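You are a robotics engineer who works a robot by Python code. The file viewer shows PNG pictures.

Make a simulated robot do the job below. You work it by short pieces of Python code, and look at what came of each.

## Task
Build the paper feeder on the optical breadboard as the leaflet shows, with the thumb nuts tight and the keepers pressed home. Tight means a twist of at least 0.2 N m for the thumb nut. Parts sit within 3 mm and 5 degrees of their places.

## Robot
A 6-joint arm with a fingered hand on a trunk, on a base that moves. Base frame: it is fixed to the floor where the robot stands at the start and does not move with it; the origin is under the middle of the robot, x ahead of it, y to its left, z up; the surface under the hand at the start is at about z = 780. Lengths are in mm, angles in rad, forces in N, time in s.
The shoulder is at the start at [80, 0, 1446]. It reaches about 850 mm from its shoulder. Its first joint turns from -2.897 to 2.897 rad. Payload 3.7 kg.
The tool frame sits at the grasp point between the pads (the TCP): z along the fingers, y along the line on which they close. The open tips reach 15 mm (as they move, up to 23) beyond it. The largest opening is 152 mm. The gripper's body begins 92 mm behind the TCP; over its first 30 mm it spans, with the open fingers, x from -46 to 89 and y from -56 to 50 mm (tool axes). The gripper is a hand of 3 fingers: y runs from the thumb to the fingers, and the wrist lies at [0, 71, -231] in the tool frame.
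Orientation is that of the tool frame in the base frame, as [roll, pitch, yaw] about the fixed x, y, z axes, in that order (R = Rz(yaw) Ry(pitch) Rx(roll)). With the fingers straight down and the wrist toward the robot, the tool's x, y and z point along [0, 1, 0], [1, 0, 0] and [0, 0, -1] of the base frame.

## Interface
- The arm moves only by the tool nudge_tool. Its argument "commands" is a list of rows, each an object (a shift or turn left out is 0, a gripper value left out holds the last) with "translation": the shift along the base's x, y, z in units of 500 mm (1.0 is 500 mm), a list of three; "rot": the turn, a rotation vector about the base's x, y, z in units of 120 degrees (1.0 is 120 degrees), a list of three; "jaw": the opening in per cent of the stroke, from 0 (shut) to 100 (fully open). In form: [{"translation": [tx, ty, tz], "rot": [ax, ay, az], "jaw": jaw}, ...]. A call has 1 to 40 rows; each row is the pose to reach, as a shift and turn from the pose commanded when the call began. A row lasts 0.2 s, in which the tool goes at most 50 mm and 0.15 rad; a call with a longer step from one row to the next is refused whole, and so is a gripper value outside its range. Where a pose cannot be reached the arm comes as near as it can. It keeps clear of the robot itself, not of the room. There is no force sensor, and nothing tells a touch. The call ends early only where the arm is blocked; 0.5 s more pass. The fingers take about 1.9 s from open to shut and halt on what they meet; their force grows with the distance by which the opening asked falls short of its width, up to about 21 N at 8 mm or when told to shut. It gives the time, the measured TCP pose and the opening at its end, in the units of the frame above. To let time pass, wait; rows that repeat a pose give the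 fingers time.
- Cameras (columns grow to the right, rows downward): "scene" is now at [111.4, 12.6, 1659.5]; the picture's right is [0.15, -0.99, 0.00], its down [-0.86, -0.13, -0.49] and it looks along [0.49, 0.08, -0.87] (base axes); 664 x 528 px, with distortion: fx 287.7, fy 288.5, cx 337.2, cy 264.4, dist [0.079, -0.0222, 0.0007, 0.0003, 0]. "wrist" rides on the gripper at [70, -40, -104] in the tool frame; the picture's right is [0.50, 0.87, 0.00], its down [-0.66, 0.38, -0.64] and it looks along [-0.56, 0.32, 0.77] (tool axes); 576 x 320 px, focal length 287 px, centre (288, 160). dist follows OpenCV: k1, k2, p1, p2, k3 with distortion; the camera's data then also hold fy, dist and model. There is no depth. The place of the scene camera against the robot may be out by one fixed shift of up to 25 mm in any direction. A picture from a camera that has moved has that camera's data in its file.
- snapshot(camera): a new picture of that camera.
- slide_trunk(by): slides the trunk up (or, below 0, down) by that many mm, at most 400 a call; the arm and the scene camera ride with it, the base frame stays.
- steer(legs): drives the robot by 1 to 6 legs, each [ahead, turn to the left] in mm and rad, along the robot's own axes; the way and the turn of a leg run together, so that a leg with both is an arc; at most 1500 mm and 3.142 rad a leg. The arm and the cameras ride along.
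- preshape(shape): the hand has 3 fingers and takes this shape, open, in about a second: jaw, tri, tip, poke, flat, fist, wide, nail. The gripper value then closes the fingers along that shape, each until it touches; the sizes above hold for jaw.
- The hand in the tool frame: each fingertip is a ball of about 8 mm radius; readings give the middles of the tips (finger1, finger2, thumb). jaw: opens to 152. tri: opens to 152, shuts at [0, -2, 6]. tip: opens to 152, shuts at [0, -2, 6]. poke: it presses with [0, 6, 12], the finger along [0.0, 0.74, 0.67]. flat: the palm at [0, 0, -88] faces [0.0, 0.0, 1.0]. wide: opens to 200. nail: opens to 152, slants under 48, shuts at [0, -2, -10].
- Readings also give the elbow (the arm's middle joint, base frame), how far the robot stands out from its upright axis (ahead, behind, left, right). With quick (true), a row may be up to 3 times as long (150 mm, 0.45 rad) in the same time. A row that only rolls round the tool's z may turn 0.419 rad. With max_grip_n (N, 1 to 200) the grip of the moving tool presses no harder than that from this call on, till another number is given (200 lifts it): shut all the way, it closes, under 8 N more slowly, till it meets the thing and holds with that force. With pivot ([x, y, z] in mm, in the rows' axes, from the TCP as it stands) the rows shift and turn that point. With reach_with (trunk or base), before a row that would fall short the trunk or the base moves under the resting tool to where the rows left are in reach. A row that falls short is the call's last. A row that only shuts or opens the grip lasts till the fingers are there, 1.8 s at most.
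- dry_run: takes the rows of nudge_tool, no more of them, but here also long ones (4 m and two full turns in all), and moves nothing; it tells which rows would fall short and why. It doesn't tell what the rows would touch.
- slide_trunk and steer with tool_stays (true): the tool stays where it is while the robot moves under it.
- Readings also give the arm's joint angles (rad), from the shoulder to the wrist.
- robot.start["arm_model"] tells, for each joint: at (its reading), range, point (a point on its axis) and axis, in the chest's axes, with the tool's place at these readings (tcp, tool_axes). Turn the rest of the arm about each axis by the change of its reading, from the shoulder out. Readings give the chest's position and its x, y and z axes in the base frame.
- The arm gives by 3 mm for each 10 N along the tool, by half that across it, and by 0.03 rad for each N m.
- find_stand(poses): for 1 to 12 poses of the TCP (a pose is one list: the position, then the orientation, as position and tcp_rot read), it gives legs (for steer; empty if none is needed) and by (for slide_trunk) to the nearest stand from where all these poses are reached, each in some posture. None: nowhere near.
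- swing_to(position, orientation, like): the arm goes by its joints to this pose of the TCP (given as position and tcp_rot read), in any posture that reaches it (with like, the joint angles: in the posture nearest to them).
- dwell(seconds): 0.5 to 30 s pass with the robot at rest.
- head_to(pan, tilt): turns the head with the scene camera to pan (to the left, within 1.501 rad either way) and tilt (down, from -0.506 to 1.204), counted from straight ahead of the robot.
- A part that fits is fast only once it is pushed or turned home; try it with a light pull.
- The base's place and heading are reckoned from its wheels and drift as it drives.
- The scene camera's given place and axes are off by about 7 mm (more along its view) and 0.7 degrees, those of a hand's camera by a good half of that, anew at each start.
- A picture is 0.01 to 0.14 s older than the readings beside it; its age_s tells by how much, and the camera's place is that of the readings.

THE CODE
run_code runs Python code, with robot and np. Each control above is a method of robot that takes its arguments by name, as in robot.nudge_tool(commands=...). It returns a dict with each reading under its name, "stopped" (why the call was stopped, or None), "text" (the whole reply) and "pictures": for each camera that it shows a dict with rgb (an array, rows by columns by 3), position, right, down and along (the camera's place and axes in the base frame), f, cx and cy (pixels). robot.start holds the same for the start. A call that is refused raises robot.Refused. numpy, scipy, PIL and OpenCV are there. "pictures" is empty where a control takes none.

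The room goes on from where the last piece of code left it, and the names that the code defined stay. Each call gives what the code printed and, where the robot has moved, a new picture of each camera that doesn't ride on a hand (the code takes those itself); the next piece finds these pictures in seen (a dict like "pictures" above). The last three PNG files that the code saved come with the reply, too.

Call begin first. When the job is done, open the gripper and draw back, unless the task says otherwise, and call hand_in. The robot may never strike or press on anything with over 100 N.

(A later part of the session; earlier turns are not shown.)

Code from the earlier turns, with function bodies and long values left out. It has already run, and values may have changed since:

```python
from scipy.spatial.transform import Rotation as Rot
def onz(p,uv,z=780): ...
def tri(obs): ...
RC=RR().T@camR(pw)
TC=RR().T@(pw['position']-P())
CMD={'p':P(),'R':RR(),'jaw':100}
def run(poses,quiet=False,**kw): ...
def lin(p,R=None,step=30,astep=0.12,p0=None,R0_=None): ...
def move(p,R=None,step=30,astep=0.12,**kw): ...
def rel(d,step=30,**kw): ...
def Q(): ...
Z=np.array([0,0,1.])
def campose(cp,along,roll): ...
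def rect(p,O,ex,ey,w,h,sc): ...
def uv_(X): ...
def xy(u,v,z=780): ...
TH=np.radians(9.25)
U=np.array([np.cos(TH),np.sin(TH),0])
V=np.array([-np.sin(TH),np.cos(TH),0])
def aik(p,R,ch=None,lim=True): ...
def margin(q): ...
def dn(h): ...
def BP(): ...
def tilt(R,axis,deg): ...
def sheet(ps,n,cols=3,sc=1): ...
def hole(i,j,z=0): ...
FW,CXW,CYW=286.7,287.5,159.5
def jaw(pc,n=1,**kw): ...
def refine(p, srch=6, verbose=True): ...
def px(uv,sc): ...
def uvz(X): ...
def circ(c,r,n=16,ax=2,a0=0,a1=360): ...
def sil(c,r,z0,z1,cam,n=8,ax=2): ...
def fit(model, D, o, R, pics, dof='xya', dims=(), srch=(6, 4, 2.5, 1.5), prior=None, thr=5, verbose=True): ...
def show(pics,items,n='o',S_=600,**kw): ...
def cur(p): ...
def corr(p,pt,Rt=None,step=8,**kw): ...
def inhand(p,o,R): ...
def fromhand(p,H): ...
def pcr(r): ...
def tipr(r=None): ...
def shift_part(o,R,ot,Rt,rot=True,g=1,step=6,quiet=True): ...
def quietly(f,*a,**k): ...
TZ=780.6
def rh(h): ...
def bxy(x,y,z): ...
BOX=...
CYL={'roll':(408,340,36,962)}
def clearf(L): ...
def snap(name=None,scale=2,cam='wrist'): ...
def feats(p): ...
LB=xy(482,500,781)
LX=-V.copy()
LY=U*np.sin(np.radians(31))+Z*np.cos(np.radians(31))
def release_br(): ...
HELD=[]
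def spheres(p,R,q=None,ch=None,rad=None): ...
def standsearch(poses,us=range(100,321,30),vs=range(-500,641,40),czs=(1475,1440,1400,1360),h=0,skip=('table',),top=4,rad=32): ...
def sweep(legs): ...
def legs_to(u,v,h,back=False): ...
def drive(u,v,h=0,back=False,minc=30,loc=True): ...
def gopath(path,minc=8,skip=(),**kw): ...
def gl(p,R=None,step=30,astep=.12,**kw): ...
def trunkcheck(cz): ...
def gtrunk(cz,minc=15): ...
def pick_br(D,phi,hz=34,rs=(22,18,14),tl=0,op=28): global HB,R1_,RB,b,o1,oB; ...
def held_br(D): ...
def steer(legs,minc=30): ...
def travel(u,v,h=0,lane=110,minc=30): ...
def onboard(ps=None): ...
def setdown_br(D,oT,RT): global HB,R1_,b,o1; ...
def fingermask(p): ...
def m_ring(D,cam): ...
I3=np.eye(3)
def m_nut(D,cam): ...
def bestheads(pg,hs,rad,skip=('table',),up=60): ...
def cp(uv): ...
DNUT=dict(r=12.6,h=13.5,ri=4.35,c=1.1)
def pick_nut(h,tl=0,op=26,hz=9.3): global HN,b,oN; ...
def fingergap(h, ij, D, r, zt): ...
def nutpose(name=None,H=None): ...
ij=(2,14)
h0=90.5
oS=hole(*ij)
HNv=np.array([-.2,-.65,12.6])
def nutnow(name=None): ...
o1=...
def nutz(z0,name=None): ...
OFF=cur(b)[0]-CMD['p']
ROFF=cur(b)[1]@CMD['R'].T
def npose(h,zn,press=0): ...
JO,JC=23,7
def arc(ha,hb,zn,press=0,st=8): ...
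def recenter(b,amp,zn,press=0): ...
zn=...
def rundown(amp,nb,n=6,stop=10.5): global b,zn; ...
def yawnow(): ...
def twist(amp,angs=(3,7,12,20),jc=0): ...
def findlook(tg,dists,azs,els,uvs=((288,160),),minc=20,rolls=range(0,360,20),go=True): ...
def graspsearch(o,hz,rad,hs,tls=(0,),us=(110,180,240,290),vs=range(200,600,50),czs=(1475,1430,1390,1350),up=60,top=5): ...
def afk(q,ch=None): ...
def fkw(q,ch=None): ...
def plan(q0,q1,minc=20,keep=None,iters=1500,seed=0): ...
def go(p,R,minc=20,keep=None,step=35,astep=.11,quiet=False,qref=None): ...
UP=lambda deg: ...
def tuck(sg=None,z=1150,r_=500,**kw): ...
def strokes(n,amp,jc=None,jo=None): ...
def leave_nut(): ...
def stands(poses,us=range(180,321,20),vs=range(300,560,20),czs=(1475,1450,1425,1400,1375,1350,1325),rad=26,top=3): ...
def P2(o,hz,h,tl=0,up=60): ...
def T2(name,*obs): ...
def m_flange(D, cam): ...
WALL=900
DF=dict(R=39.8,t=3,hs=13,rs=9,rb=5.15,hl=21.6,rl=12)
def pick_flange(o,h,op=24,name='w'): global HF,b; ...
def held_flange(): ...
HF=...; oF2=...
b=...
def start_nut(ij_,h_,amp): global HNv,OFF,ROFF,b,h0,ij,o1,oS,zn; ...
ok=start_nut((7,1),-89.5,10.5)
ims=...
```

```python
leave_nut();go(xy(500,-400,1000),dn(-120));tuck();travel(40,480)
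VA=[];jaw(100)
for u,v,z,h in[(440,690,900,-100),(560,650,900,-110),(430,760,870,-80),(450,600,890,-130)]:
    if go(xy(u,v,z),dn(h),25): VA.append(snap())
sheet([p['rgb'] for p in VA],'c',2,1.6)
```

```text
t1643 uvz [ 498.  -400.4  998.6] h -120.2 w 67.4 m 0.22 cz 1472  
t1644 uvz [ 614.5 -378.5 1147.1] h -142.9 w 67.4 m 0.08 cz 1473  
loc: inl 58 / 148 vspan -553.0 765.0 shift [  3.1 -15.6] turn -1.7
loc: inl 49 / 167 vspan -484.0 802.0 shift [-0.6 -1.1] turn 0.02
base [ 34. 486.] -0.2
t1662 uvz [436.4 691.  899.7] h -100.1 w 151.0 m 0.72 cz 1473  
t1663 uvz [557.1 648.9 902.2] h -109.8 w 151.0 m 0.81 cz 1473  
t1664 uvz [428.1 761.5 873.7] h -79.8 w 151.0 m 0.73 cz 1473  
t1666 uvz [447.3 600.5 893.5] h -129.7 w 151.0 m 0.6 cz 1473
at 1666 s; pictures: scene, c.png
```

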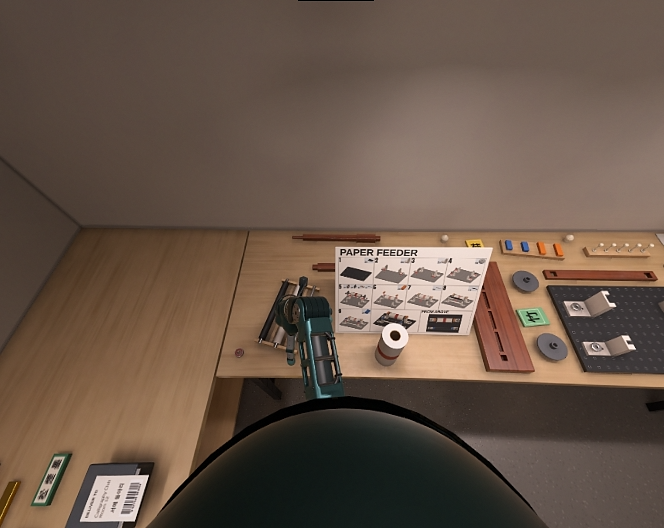

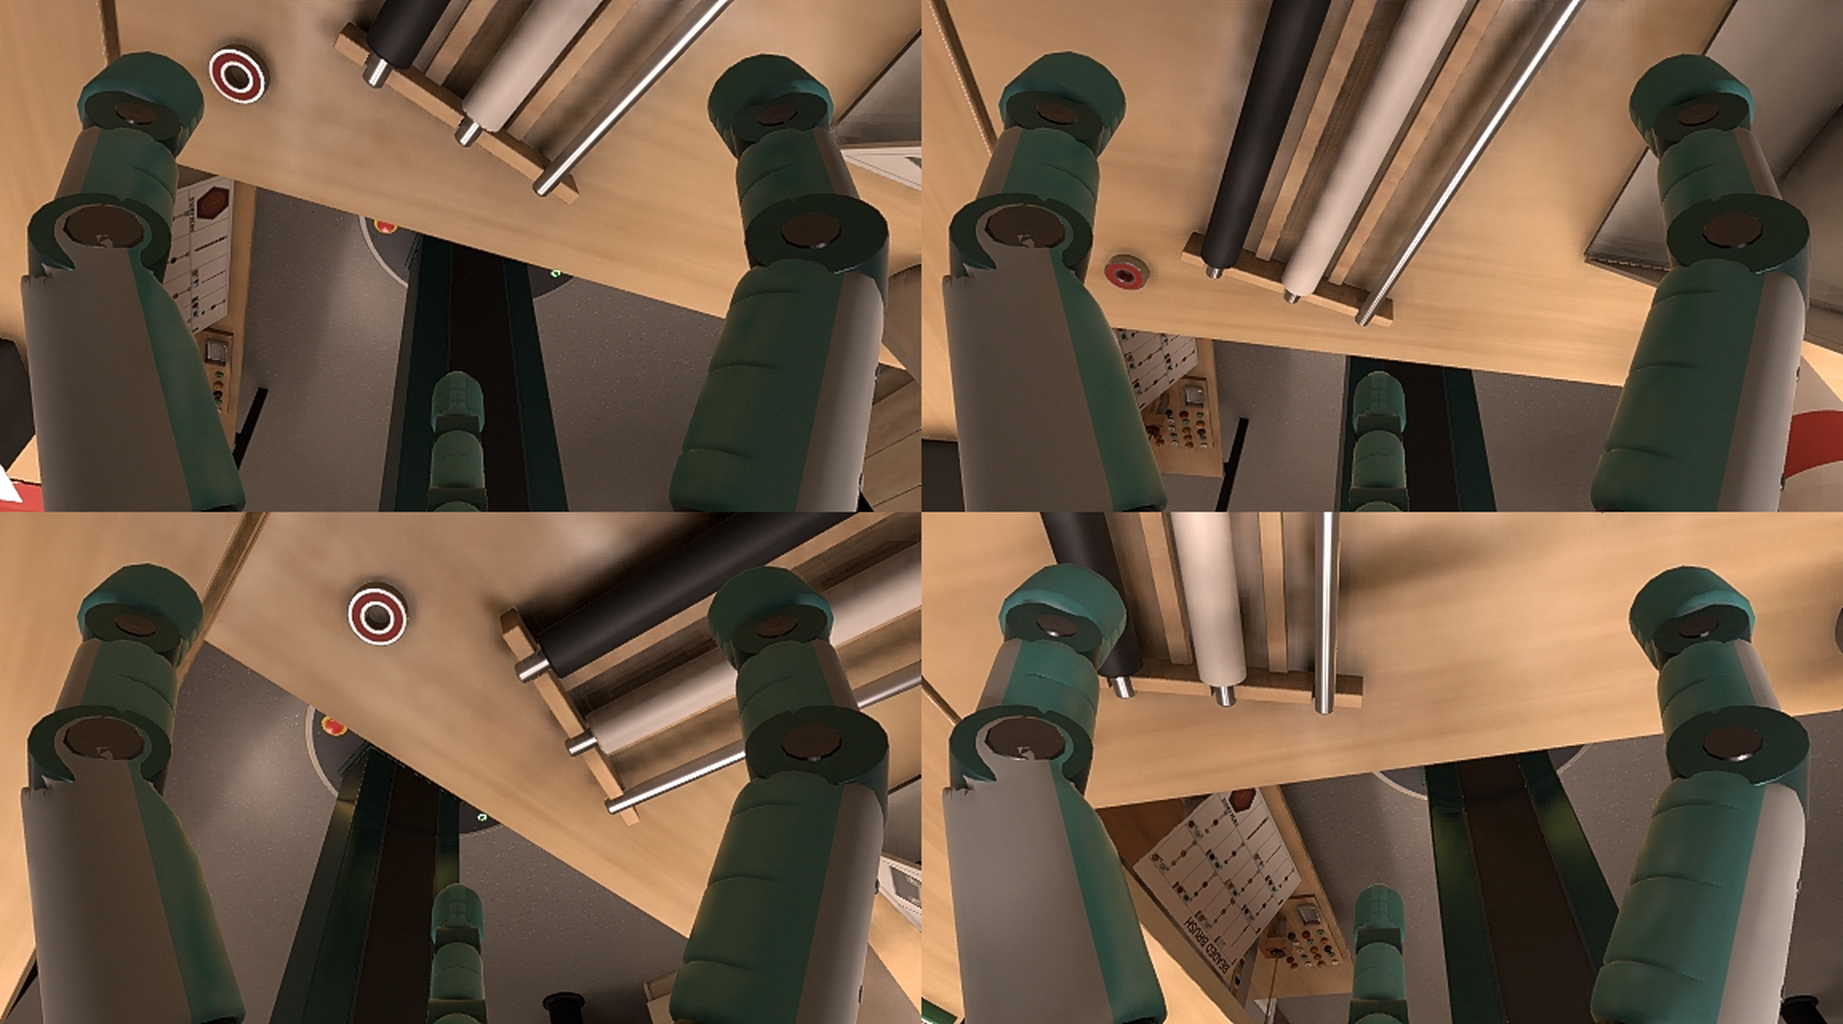

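```python
if go(xy(600,660,920),tilt(dn(-100),V,-25),25): VA.append(snap())
def axisR(z):
    z=np.array(z,float)/np.linalg.norm(z);x=np.cross(z,Z) if abs(z[2])<.9 else np.cross(V,z);x/=np.linalg.norm(x);return np.c_[x,np.cross(z,x),z]
def m_rod(D,cam):
    L=D['L']/2;E=sil((0,0,0),D['r'],-L,L,cam,40)+[circ((0,0,L),D['r'],20),circ((0,0,-L),D['r'],20)]
    return E,[('cyl',(0,0,0),D['r'],-L,L,2)]
def m_roller(D,cam):
    L=D['L']/2;B=D['B']/2;E=sil((0,0,0),D['R'],-B,B,cam,40)+sil((0,0,0),D['r'],B,L,cam,4)+sil((0,0,0),D['r'],-L,-B,cam,4)+[circ((0,0,s*L),D['r'],20) for s in(1,-1)]+[circ((0,0,s*B),D['R'],24) for s in(1,-1)]
    return E,[('cyl',(0,0,0),D['r'],-L,L,2),('cyl',(0,0,0),D['R'],-B,B,2)]
def sp_(k,uv): return px(np.array(uv)-[921.6*(k%2),512*(k//2)],1.6)
ends={}
for nm,o in dict(ax=[(0,(539,191)),(1,(1362,322)),(2,(610,807)),(3,(1324,711))],wh=[(0,(464,141)),(1,(1290,299)),(2,(570,748)),(3,(1226,703))],bk=[(0,(372,82)),(1,(1212,274)),(2,(520,673)),(3,(1123,694))]).items():
    ends[nm],e=tri([(VA[k],sp_(k,a)) for k,a in o]);print(nm,uvz(ends[nm]).round(1),np.abs(e).max())
d=U*np.cos(np.radians(-14.6))+V*np.sin(np.radians(-14.6))
DA=dict(L=236,r=5);DRO=dict(L=236,B=206,r=5,R=11)
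oA,RA,DA2=fit(m_rod,DA,ends['ax']+d*118,axisR(d),VA,'xyzaq',dims=['L','r'],srch=(5,3,2,1.5))
oW,RW,DW2=fit(m_roller,DRO,ends['wh']+d*118,axisR(d),VA,'xyzaq',dims=['L','B','R','r'],srch=(5,3,2,1.5))
oK,RK,DK2=fit(m_roller,DRO,ends['bk']+d*118,axisR(d),VA,'xyzaq',dims=['L','B','R','r'],srch=(5,3,2,1.5))
show([VA[1],VA[4]],[(m_rod,DA2,oA,RA),(m_roller,DW2,oW,RW),(m_roller,DK2,oK,RK)],S_=800,pad=10)
def m_bear(D,cam):
    E=[circ((0,0,D['h']),D['r'],32),circ((0,0,0),D['r'],32),circ((0,0,D['h']),D['ri'],20)]+sil((0,0,0),D['r'],0,D['h'],cam,3)
    return E,[('cyl',(0,0,0),D['r'],0,D['h'],2)]
DB=dict(r=13,h=8,ri=5.1)
oR2=onz(VA[2],sp_(2,(378,616)),TZ+8)-Z*8
oR2,_,DB2=fit(m_bear,DB,oR2,I3,VA[:3],'xy',dims=['r','h','ri'],srch=(2,1.5));show(VA[:3],[(m_bear,DB2,oR2,I3)],n='o2',S_=400,pad=8)
```

```text
t1668 uvz [595.8 661.  922.3] h -99.1 w 151.0 m 1.03 cz 1473  
ax [410.9 635.5 800.6] 1.7
wh [424.  683.9 800.6] 1.6
bk [437.3 732.8 800.9] 1.3
fit n [47, 84, 45, 39, 98] med 0.31 uvz [524.49 606.41 798.43] yaw -105.19 zax [ 0.995 -0.103 -0.002] {'L': 234.76, 'r': 3.51}
fit n [51, 102, 58, 52, 141] med 0.32 uvz [537.31 652.01 795.91] yaw -105.54 zax [ 0.993 -0.11  -0.047] {'L': 235.87, 'B': 207.32, 'R': 9.89, 'r': 1.29}
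fit n [33, 87, 55, 45, 140] med 0.36 uvz [550.55 702.15 798.58] yaw -104.9 zax [ 0.995 -0.099 -0.002] {'L': 234.82, 'B': 205.7, 'R': 10.93, 'r': 4.94}
fit n [74, 74, 74] med 0.15 uvz [412.92 794.   780.6 ] yaw -9.25 zax [0. 0. 1.] {'r': 12.53, 'h': 7.61, 'ri': 5.58}
at 1668 s; pictures: scene, o.png, o2.png
```

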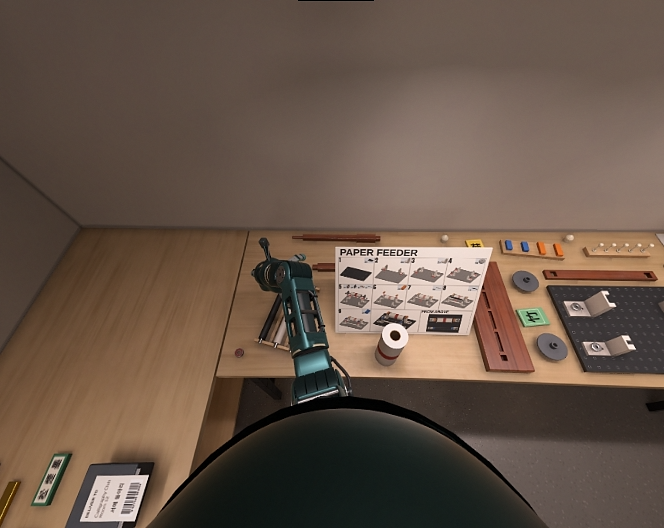

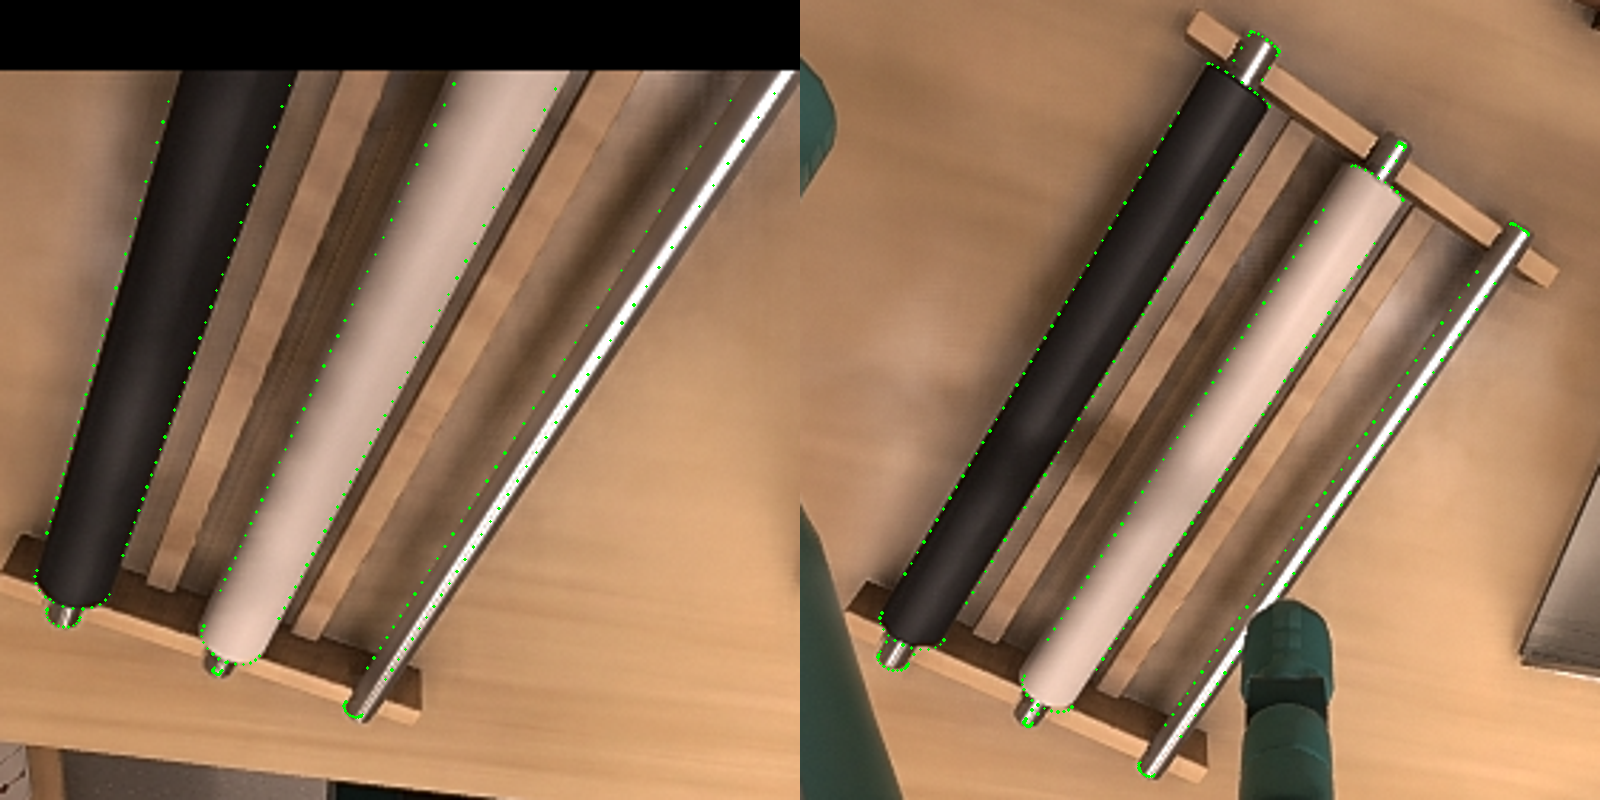

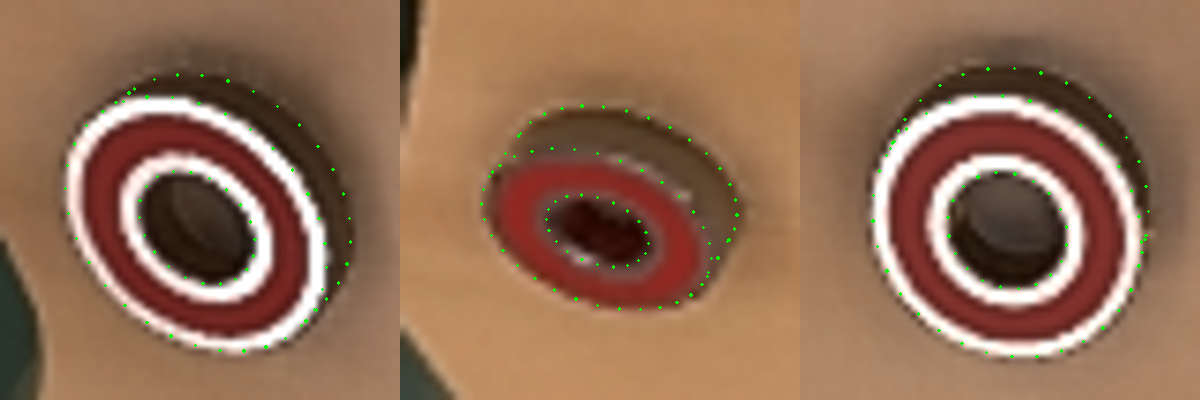

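```python
DA=dict(L=235,r=5);DRO=dict(L=235,B=206,r=5,R=11);DB=dict(r=12.8,h=7.8,ri=5.5)
oK0=oK.copy();dK=RK[:,2].copy();dK[2]=0;dK/=np.linalg.norm(dK)
jaw(70);VR=[]
for u,v,z,h,a_,b_ in[(420,400,1040,-130,0,0),(415,345,1020,-150,0,0),(400,300,1030,-165,0,10)]:
    if go(xy(u,v,z),tilt(tilt(dn(h),U,a_),V,-b_),25): VR.append(snap())
def m_roll(D,cam):
    L=D['L']/2;E=sil((0,0,0),D['R'],-L,L,cam,30)+[circ((0,0,s*L),D['R'],48) for s in(1,-1)]+[circ((0,0,s*L),D['rc'],24) for s in(1,-1)]
    return E,[('cyl',(0,0,0),D['R'],-L,L,2)]
sheet([p['rgb'] for p in VR],'c',2,1.5)
```

```text
t1672 uvz [ 418.7  399.6 1043.1] h -129.8 w 103.7 m 0.05 cz 1473  
t1674 uvz [ 412.4  345.6 1023.1] h -150.2 w 103.7 m 0.22 cz 1473  
t1674 uvz [ 396.2  299.4 1032.2] h -164.8 w 103.7 m 0.37 cz 1473
at 1674 s; pictures: scene, c.png
```

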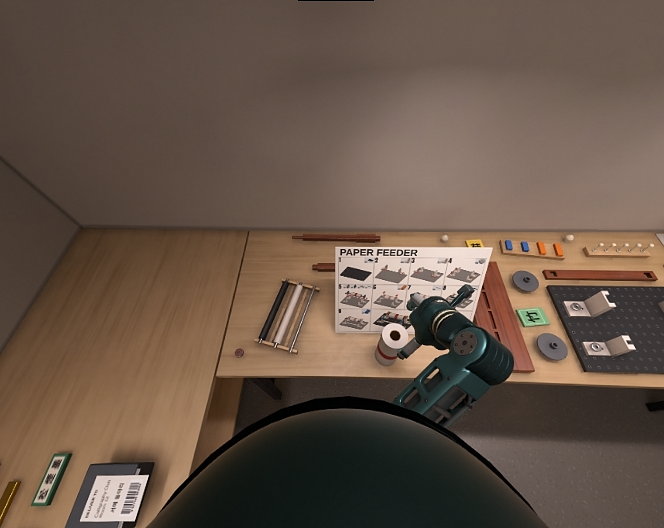

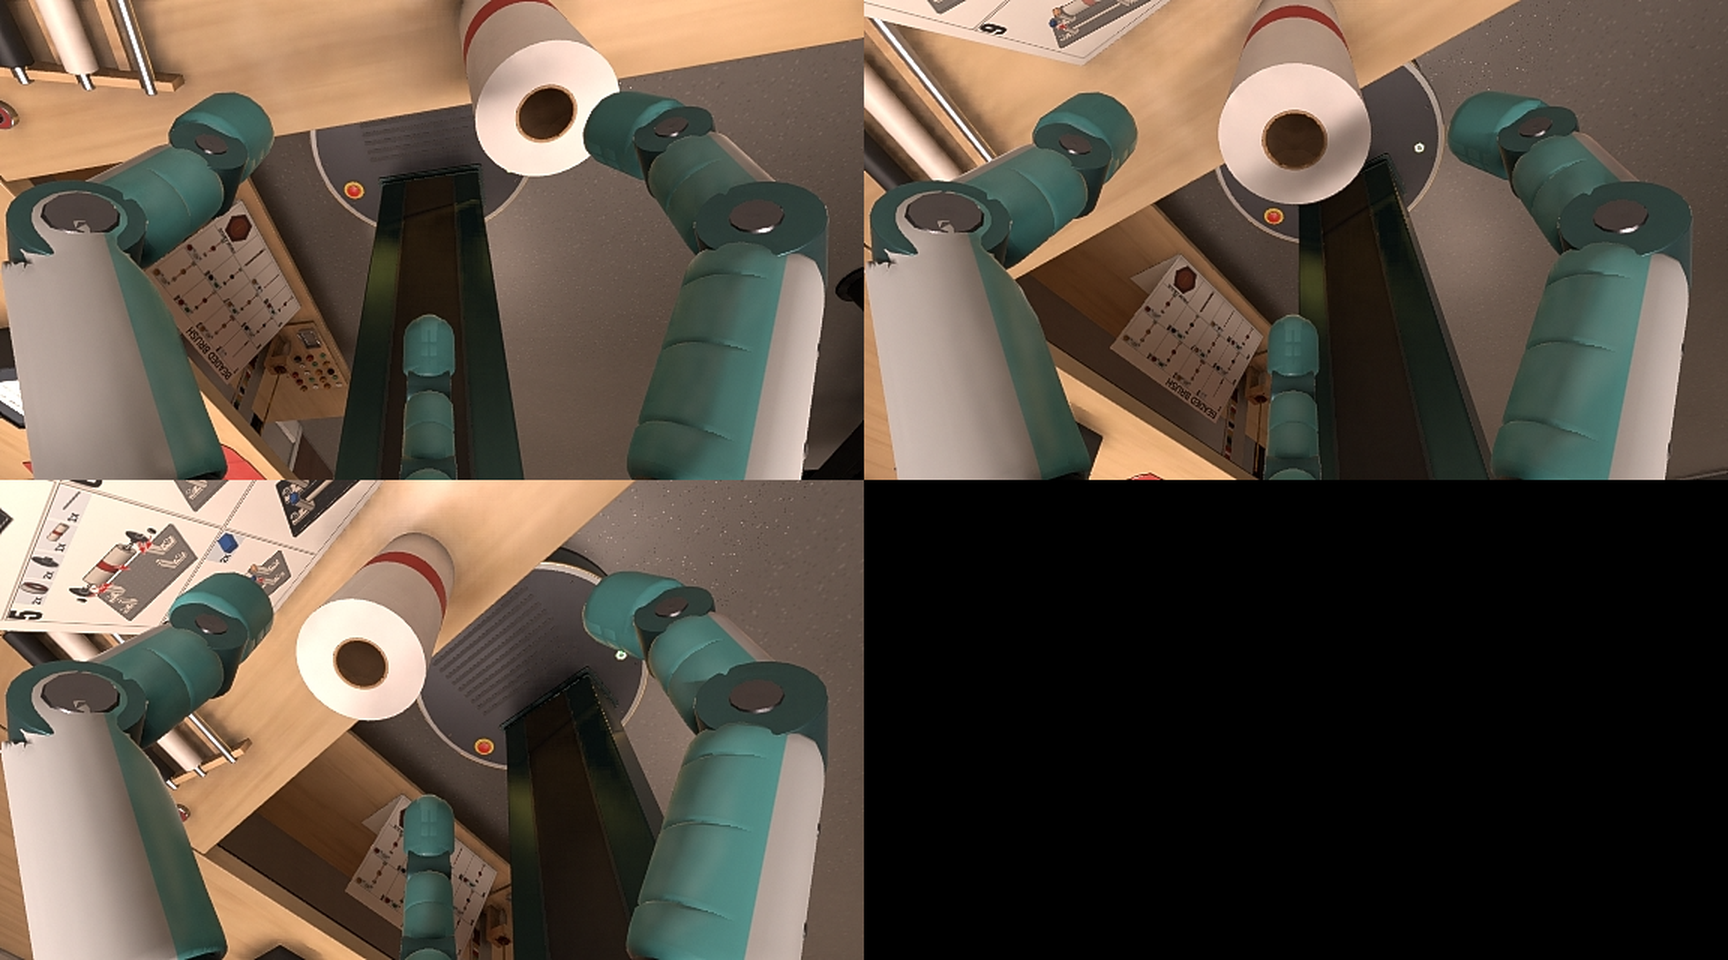

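```python
X,e=tri([(VR[0],px((547,114),1.5)),(VR[1],px((1295-864,140),1.5)),(VR[2],px((361,664-480),1.5))]);print(uvz(X),e)
def m_rolltop(D,cam):
    E=sil((0,0,0),D['R'],-150,0,cam,20)+[circ((0,0,0),D['R'],48),circ((0,0,0),D['rc'],24)]
    return E,[('cyl',(0,0,0),D['R'],-180,0,2)]
oT,_,D2=fit(m_rolltop,dict(R=35,rc=14.3),X,I3,VR,'xyz',dims=['R','rc'],srch=(4,2,1.5));show(VR,[(m_rolltop,D2,oT,I3)],S_=500,pad=5)
DR_=dict(L=oT[2]-TZ,R=D2['R'],rc=D2['rc']);print(DR_)
```

```text
[412.002 344.516 959.45 ] [array([-0.1,  0.2]), array([ 0.1, -0.4]), array([-0.1,  0.1])]
fit n [98, 110, 111] med 0.27 uvz [411.98 345.09 959.7 ] yaw -9.25 zax [0. 0. 1.] {'R': 33.17, 'rc': 14.35}
{'L': np.float64(179.09535323149998), 'R': np.float64(33.166374073755), 'rc': np.float64(14.345239109431079)}
at 1674 s; pictures: o.png
```

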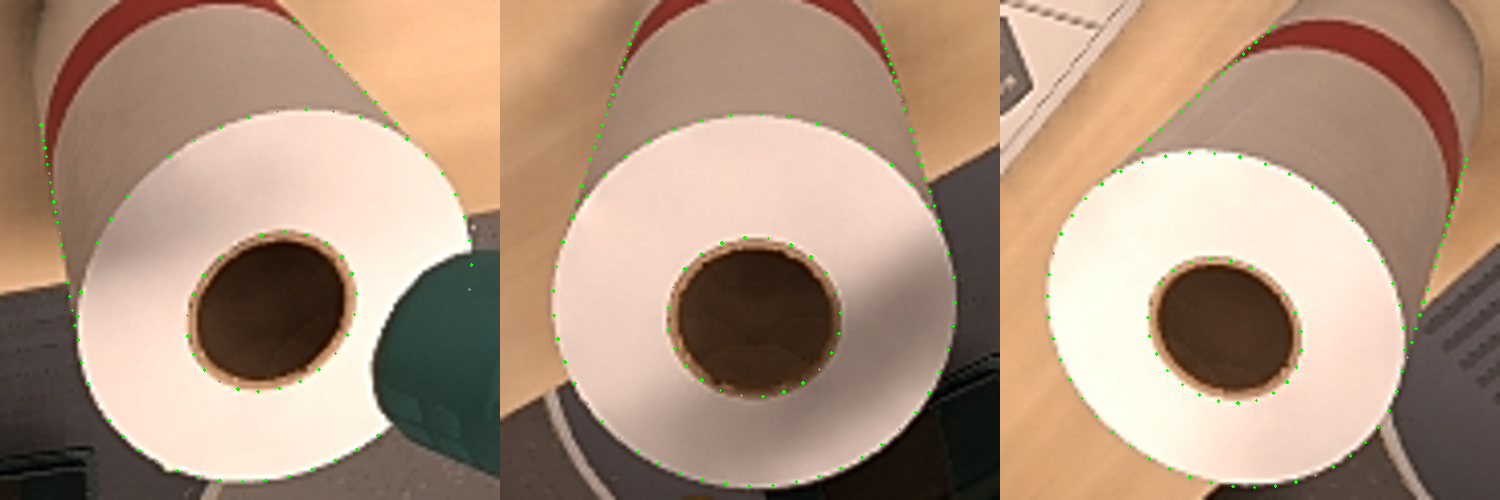

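```python
DR_=dict(L=180,R=33.2,rc=14.35)
del CYL['roll'];Rg=dn(-150);jaw(62)
gl(oT+Z*35,Rg);b=snap();oT,_,_=fit(m_rolltop,DR_,oT,I3,[b],'xy',srch=(4,2,1.5))
gl(oT-Z*19,Rg,12);b=snap();o2,_,_=fit(m_rolltop,DR_,oT,I3,[b],'xy',srch=(4,2,1.5));corr(b,o2-Z*19)
for r_ in(44,40,36): jaw(pcr(r_),2);print(tipr())
rel([0,0,8],4);rel([0,0,50],15)
b=snap('w');o2,R2,_=fit(m_rolltop,DR_,b['tp']+b['tR']@[0,0,-20],I3,[b],'xyzpq',srch=(5,3,1.5));HR=inhand(b,o2,R2);print(HR[0],tipr())
HELD[:]=[(HR[0]+HR[1]@[0,0,-z],36) for z in(40,80,120,158)]
```

```text
t1677 uvz [408.9 346.2 996.4] h -149.9 w 93.9 m 0.29 cz 1473  
fit n [110] med 0.13 uvz [412.7  345.35 959.7 ] yaw -9.25 zax [0. 0. 1.] {}
t1678 uvz [409.9 345.  943.3] h -150.0 w 93.9 m 0.45 cz 1473  
fit n [111] med 0.41 uvz [413.12 344.81 959.7 ] yaw -9.25 zax [0. 0. 1.] {}
t1679 uvz [412.7 344.2 941.4] h -150.0 w 93.9 m 0.47 cz 1473  
[[45.5, 6.0], [45.6, 6.1], [45.0, 6.9]]
[[40.9, 7.1], [40.4, 5.8], [40.8, 6.2]]
[[38.3, 5.2], [37.2, 5.5], [38.4, 5.9]]
t1683 uvz [414.  345.2 946.9] h -150.1 w 60.8 m 0.45 cz 1473  
t1685 uvz [ 412.   345.7 1000.5] h -150.0 w 60.8 m 0.29 cz 1473  
fit n [103] med 0.1 uvz [ 411.78  345.26 1019.87] yaw -9.25 zax [-0.004 -0.004  1.   ] {}
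[  0.228   0.357 -19.373] [[38.3, 5.2], [37.2, 5.5], [38.4, 5.9]]
at 1685 s; pictures: scene, w.png
```

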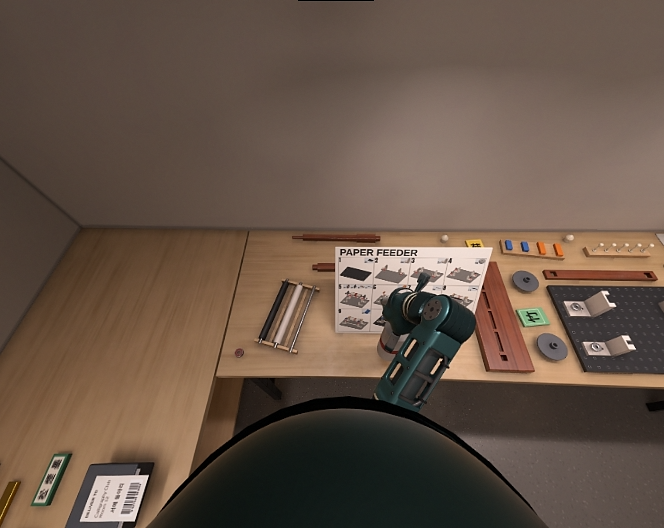

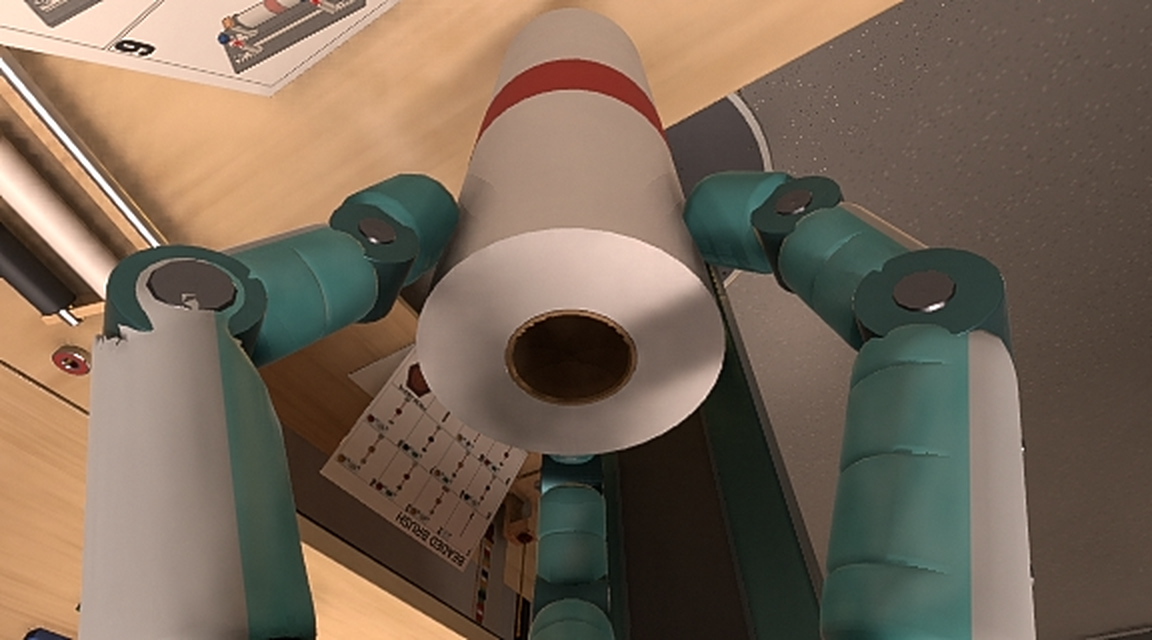

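```python
if go(bxy(395,0,1080),rh(-150),25,UP(10)) and travel(40,-415,lane=30):
    oRT=xy(510,-415,798.6+180)
    if gl(oRT+Z*50,dn(-150)):
        b=onboard();o2,R2,_=fit(m_rolltop,DR_,*fromhand(b,HR),[b],'xyzpq',srch=(3,1.5));HR=inhand(b,o2,R2)
        Rt=Rot.from_rotvec(np.cross(R2[:,2],Z)).as_matrix()@R2
        shift_part(o2,R2,oRT+Z*8,Rt,step=15);rel([0,0,-9],3);jaw(42,2);jaw(60,2);HELD.clear();rel([0,0,60],12)
        b=refine(snap('w'));oRT,_,_=fit(m_rolltop,DR_,oRT,I3,[b],'xyz',srch=(4,2,1.5));CYL['roll']=(*uv_(oRT),34,oRT[2])
```

```text
t1686 uvz [ 429.9  481.7 1082. ] h -150.3 w 60.8 m 0.17 cz 1473  
loc: inl 170 / 394 vspan -971.0 41.0 shift [ 8.  -3.8] turn -0.63
loc: inl 177 / 448 vspan -1030.0 838.0 shift [-0.2 -0.4] turn 0.03
base [  39. -421.] 0.1
t1702 uvz [ 508.  -413.9 1028.8] h -149.8 w 60.8 m 0.37 cz 1472  
board shift [-3.  -2.4 -0.2] 0.06 rings [29] med 0.05
fit n [102] med 0.1 uvz [ 511.29 -411.65 1048.92] yaw -9.11 zax [0.005 0.001 1.   ] {}
t1705 uvz [ 510.4 -414.9  958.7] h -149.9 w 58.9 m 0.49 cz 1473  
t1708 uvz [ 509.3 -415.  1017.7] h -149.9 w 90.5 m 0.4 cz 1473  
rings 29 corr [0.36 0.2  0.34] [-0.6 -0.3 -0.9]
fit n [112] med 0.08 uvz [ 511.19 -414.55  977.73] yaw -9.25 zax [0. 0. 1.] {}
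at 1708 s; pictures: scene, w.png
```

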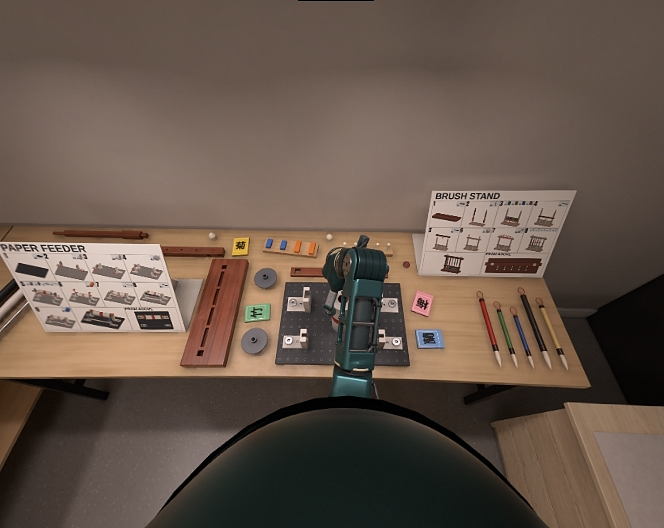

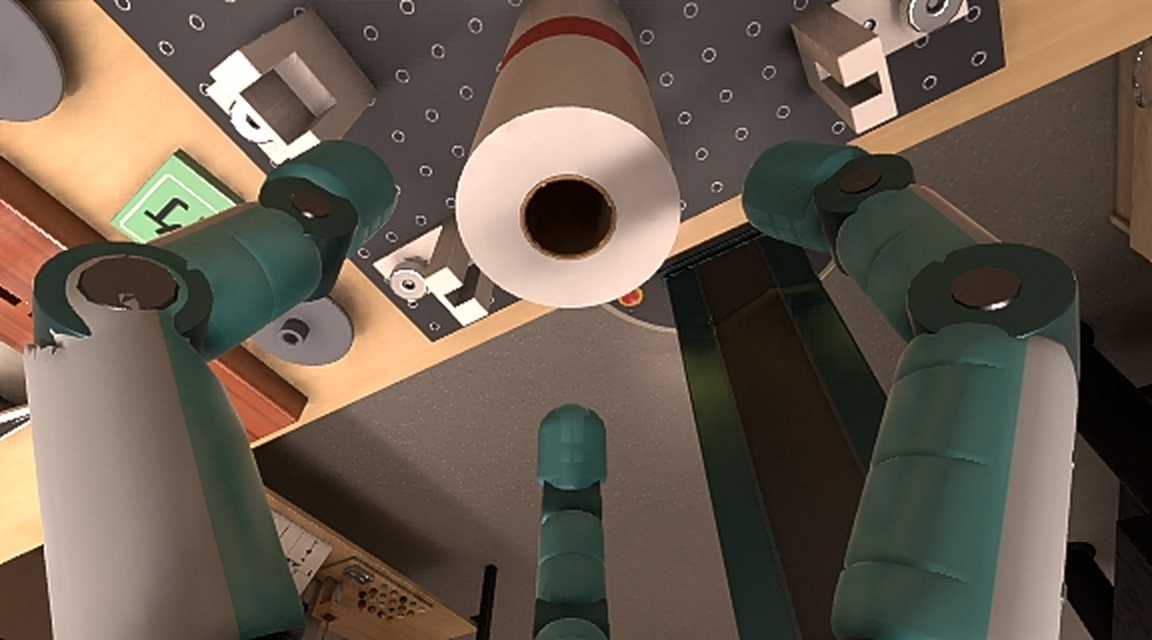

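```python
rel([0,0,30]);go(xy(400,-250,1000),dn(120),30);jaw(90)
if findlook(oF2-Z*6,[200,230],[180,-160,-140],[6,10],[(288,170),(288,120),(288,60)],minc=14,rolls=range(140,221,20)):
    b=snap('w');o2,_,D2=fit(m_flange,DF,oF2,I3,[b],'xyz',dims=['rl'],srch=(2,1.5),prior=np.array([1,1,.2,0,0,0]));show([b],[(m_flange,D2,o2,I3)],S_=900,pad=8)
```

```text
t1709 uvz [ 509.9 -415.6 1048.7] h -149.9 w 90.5 m 0.35 cz 1473  
no ik -0.07
no look 2
at 1710 s; pictures: scene
```

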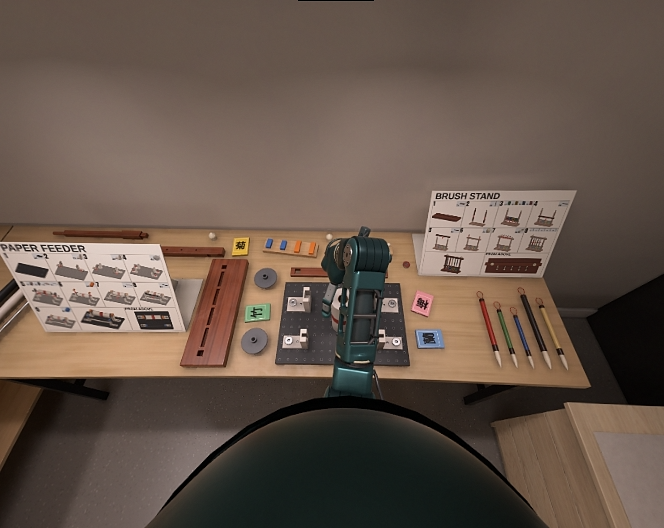

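```python
def clear(L):
    C=np.array([c for c,_ in L]);rd=np.array([r for _,r in L],float);u=C@U;v=C@V;z=C[:,2];o={}
    d=C-LB;x=np.clip(d@LX,0,422);y=np.clip(d@LY,0,302);o['leaf']=(np.linalg.norm(d-x[:,None]*LX-y[:,None]*LY,axis=1)-rd).min()
    o['table']=(np.where(u>350,z-TZ,np.hypot(np.minimum(350-u,np.maximum(0,843-v)),np.maximum(0,z-TZ)))-rd).min();o['wall']=(WALL-u-rd).min()
    ks=list(BOX);B=np.array([BOX[k] for k in ks],float)
    dd=np.sqrt(np.maximum(0,np.maximum(B[:,:1]-u,u-B[:,1:2]))**2+np.maximum(0,np.maximum(B[:,2:3]-v,v-B[:,3:4]))**2+np.maximum(0,z-B[:,4:5])**2)-rd
    o.update(zip(ks,dd.min(1)))
    for k,(u0,v0,r,zt) in CYL.items(): o[k]=(np.hypot(np.maximum(0,np.hypot(u-u0,v-v0)-r),np.maximum(0,z-zt))-rd).min()
    return {k:round(float(x)) for k,x in o.items()}
def lookposes(tg,d,azs,els,uvs,rolls,minc):
    o=[]
    for az in azs:
      for el in els:
        a,e=np.radians(az)+TH,np.radians(el);n_=np.array([np.cos(a)*np.cos(e),np.sin(a)*np.cos(e),np.sin(e)])
        for roll in rolls:
          for uv in uvs:
            p,R=campose(tg+n_*d,-n_,roll);v=np.array([(uv[0]-288)/FW,(uv[1]-160)/FW,1]);v/=np.linalg.norm(v);ax=np.cross(v,Z);s_=np.linalg.norm(ax)
            if s_>1e-6: R=R@RC@Rot.from_rotvec(ax/s_*np.arcsin(s_)).as_matrix()@RC.T;p=tg+n_*d-R@TC
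            for q in aik(p,R):
                if margin(q)<.1 or q[5]>-.3: continue
                c=clearf(spheres(p,R,q))
                if c>=minc: o.append((np.abs(q-Q()).max(),p,R,q,(d,az,el,roll,uv,c)))
    o.sort(key=lambda a:a[0]);return o
def findlook(tg,dists,azs,els,uvs=((288,160),),minc=20,rolls=range(0,360,20)):
    for d in dists:
        for _,p,R,q,info in lookposes(tg,d,azs,els,uvs,rolls,minc)[:3]:
            r=go(p,R,max(minc,20))
            if r: print(info);return r
    print('no look')
if findlook(oF2-Z*6,[190,220,250],[180,-160,-140],[6,10],[(288,170),(288,120),(288,60)],minc=14,rolls=range(120,241,20)):
    b=snap('w');o2,_,D2=fit(m_flange,DF,oF2,I3,[b],'xyz',dims=['rl'],srch=(2,1.5),prior=np.array([1,1,.2,0,0,0]));show([b],[(m_flange,D2,o2,I3)],S_=900,pad=8)
```

```text
t1716 uvz [ 338.4 -182.2  837. ] h 4.3 w 136.8 m 0.9 cz 1474  
(250, 180, 10, 240, (288, 60), 23)
fit n [135] med 0.3 uvz [ 450.22 -145.08  801.69] yaw -9.25 zax [0. 0. 1.] {'rl': 12.14}
at 1716 s; pictures: scene, w.png, o.png
```

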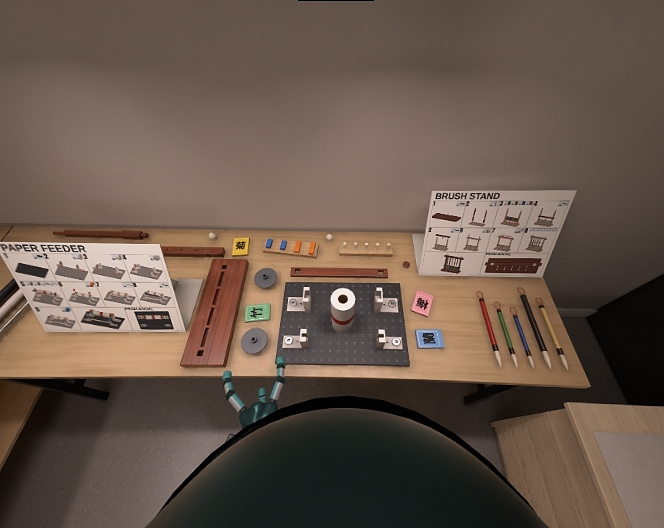

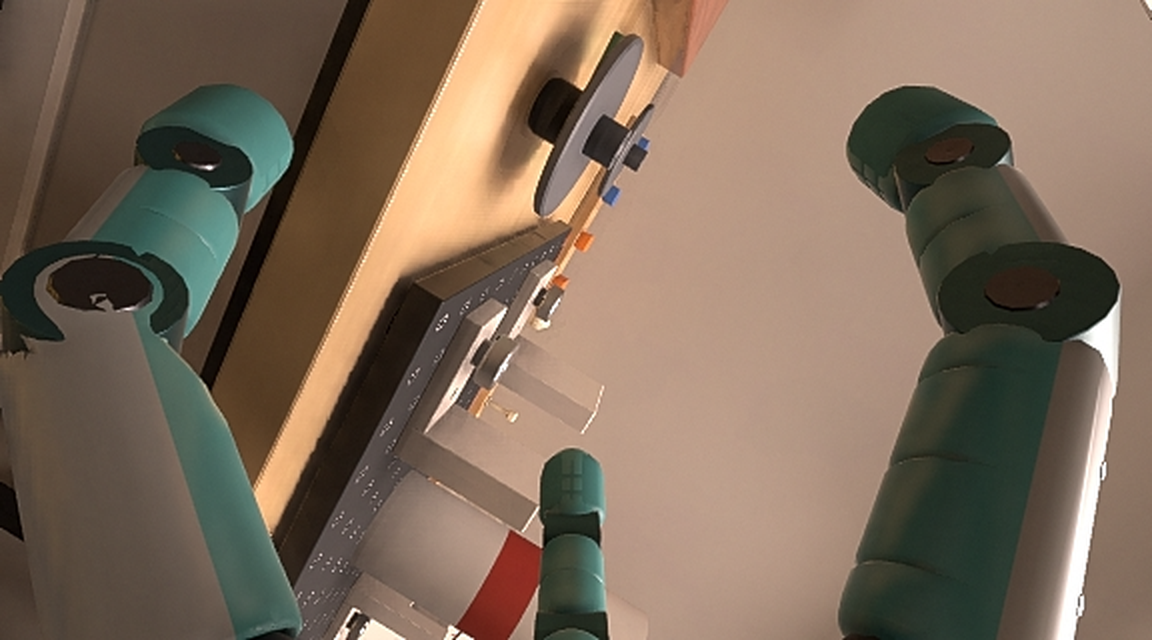

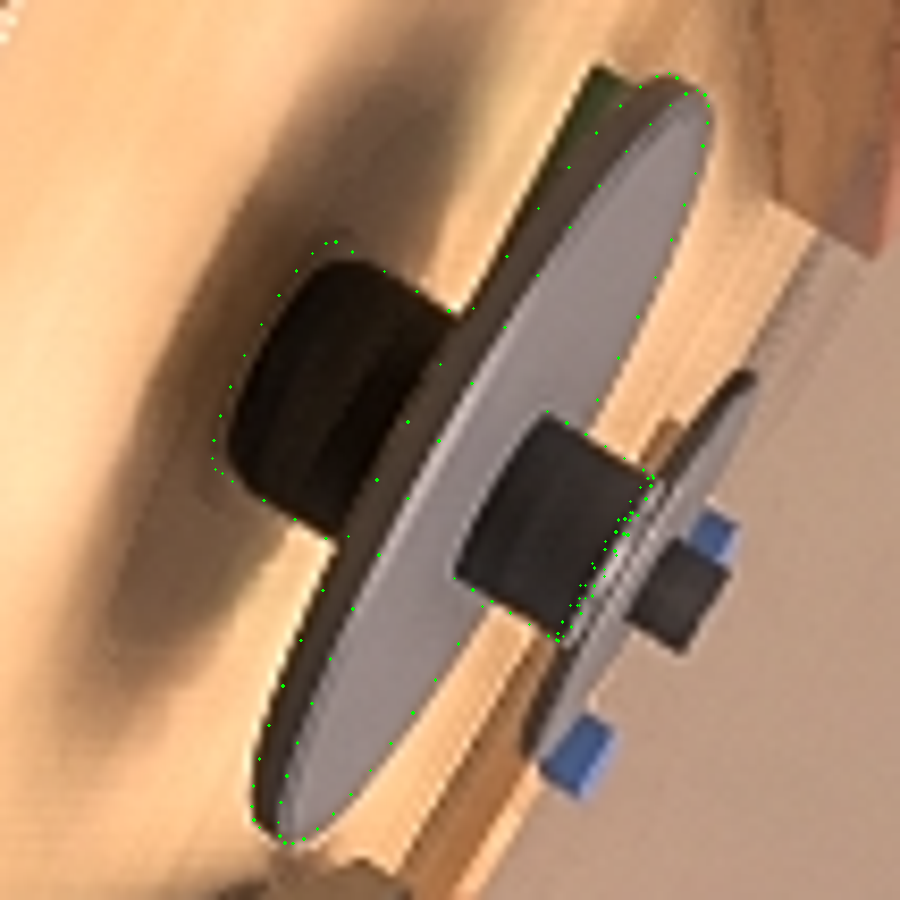

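```python
DF.update(t=3.8,hl=20.6,rl=12.2,hs=13);oF2[2]=TZ+DF['hl']
del CYL['F2'];CYL['F2']=(*uv_(oF2),41,819)
jaw(30);go(oF2+Z*110,dn(-120),20);del CYL['F2']
if pick_flange(oF2,-120):
    held_flange();rel([0,0,60])
    if go(oRT+Z*75,dn(-140),25,UP(15)):
        b=refine(snap('w'));o1,R1_,_=fit(m_flange,DF,*fromhand(b,HF),[b],'xyzpq',srch=(3,1.5));HF=inhand(b,o1,R1_);print(uvz(o1)-uvz(oRT))
```

```text
t1724 uvz [ 447.3 -145.3  913.5] h -120.2 w 46.1 m 0.34 cz 1473  
fit n [97] med 0.21 uvz [ 449.56 -145.55  801.2 ] yaw -9.25 zax [0. 0. 1.] {}
fit n [100] med 0.25 uvz [ 450.82 -145.65  801.2 ] yaw -9.25 zax [0. 0. 1.] {}
d [ 2.8 -0.6 -8.8]
[[13.9, 3.5], [13.7, 3.1], [15.3, 4.2]]
fit n [81] med 0.28 uvz [ 450.86 -148.1   854.8 ] yaw -9.25 zax [0.013 0.019 1.   ] {}
[ 0.578  0.062 17.898] [[13.9, 3.5], [13.7, 3.1], [15.3, 4.2]]
t1733 uvz [ 449.6 -146.5  932.8] h -120.0 w 21.2 m 0.32 cz 1473  
t1735 uvz [ 510.5 -413.4 1055. ] h -140.1 w 21.2 m 0.3 cz 1474  
rings 31 corr [ 0.29 -0.15 -0.83] [-0.4 -1.4 -0.7]
fit n [73] med 0.19 uvz [ 511.27 -414.02 1036.21] yaw -29.35 zax [0.025 0.009 1.   ] {}
[ 0.079  0.534 58.484]
at 1735 s; pictures: scene, o.png, w.png
```

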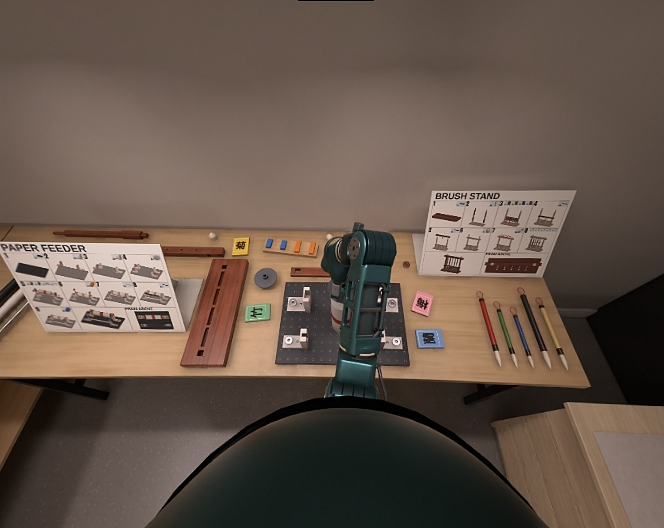

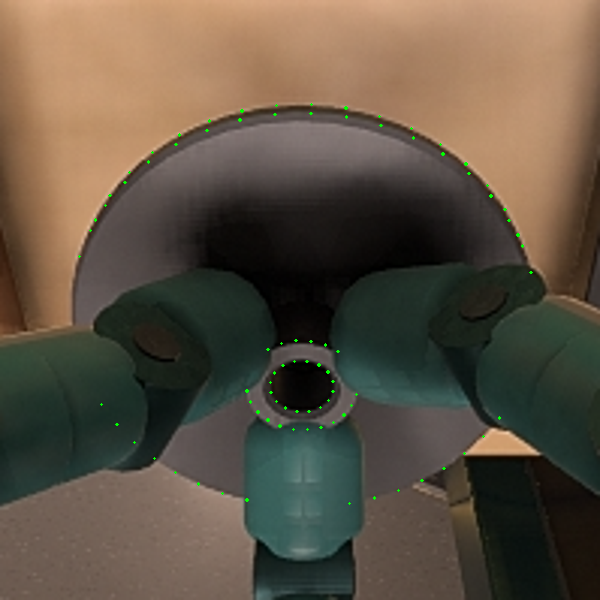

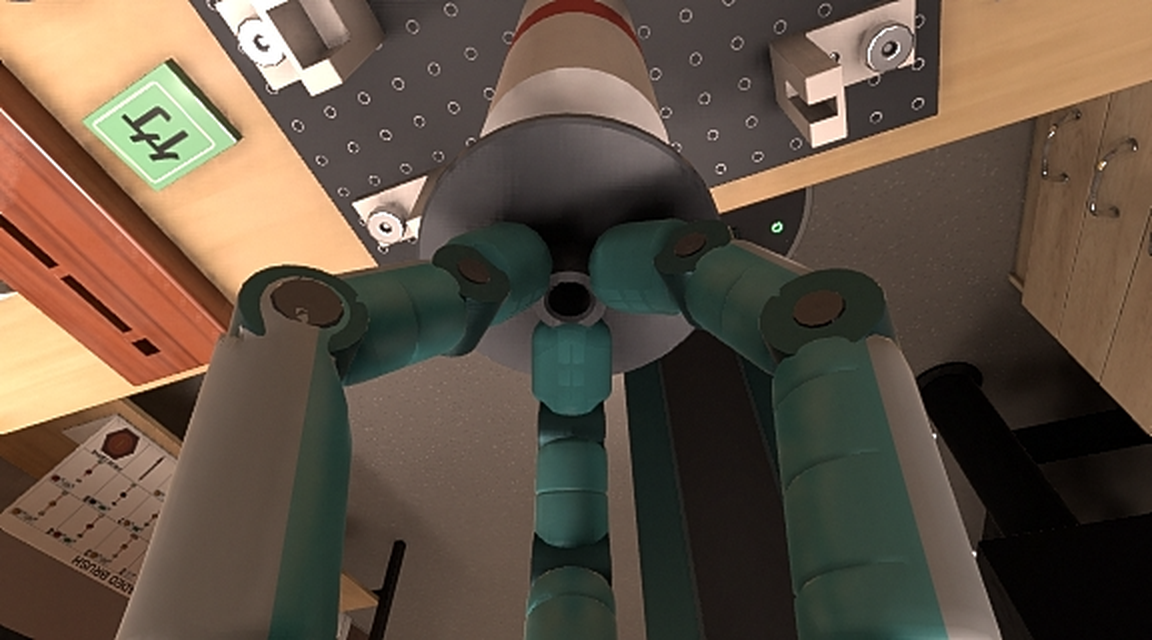

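```python
def level(R,z=Z): return Rot.from_rotvec(np.cross(R[:,2],z)).as_matrix()@R
def fpose(name=None):
    global HF
    b=refine(snap(name),verbose=False);o,R,_=quietly(fit,m_flange,DF,*fromhand(b,HF),[b],'xyzpq',srch=(3,1.5));HF=inhand(b,o,R);return b,o,R
shift_part(o1,R1_,oRT+Z*26,level(R1_),step=10)
for h in(23,20,17,14,11,8,5,2,0,-2):
    b,o1,R1_=fpose();d=(oRT-o1)*.6;d[2]=oRT[2]+h-o1[2];move(CMD['p']+d,None,3,quiet=True)
    b,o1,R1_=fpose();print(h,(uvz(o1)-uvz(oRT)).round(1),'lag',(cur(b)[0]-CMD['p']).round(1),'in hand',HF[0].round(1),R1_[:2,2].round(3))
    if o1[2]-oRT[2]-h>1.6: break
snap('w');
```

```text
23 [-1.7  0.3 23.2] lag [-2.4  1.   1.1] in hand [ 0.6 -0.1 17.9] [0.005 0.005]
20 [-0.4  0.1 20. ] lag [-2.2  1.2  1.1] in hand [ 0.7 -0.1 18. ] [0.    0.012]
17 [-0.2  0.3 17.4] lag [-2.2  1.3  1.6] in hand [ 0.6 -0.  18. ] [-0.002  0.011]
14 [-0.  -0.6 13.6] lag [-2.1  0.5  1.1] in hand [ 0.5 -0.1 17.9] [-0.001  0.002]
11 [ 0.  -0.6 10.9] lag [-2.   0.3  1. ] in hand [ 0.6 -0.1 17.9] [-0.006  0.008]
8 [ 0.  -0.5  8.4] lag [-2.   0.1  1.4] in hand [ 0.6 -0.  17.9] [-0.006  0.009]
5 [ 0.2 -0.6  5. ] lag [-1.7 -0.3  1.4] in hand [ 0.7 -0.  17.9] [-0.006  0.009]
2 [0.1 0.1 1.7] lag [-1.7  0.2  1.2] in hand [ 0.7  0.1 18. ] [-0.003  0.014]
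0 [0.1 0.3 1.4] lag [-1.7  0.3  2.2] in hand [ 0.5 -0.  17.6] [0.001 0.002]
-2 [0.5 0.2 1.4] lag [-1.2  0.5  5.1] in hand [ 0.5  0.1 17.1] [ 0.003 -0.002]
at 1745 s; pictures: scene, w.png
```

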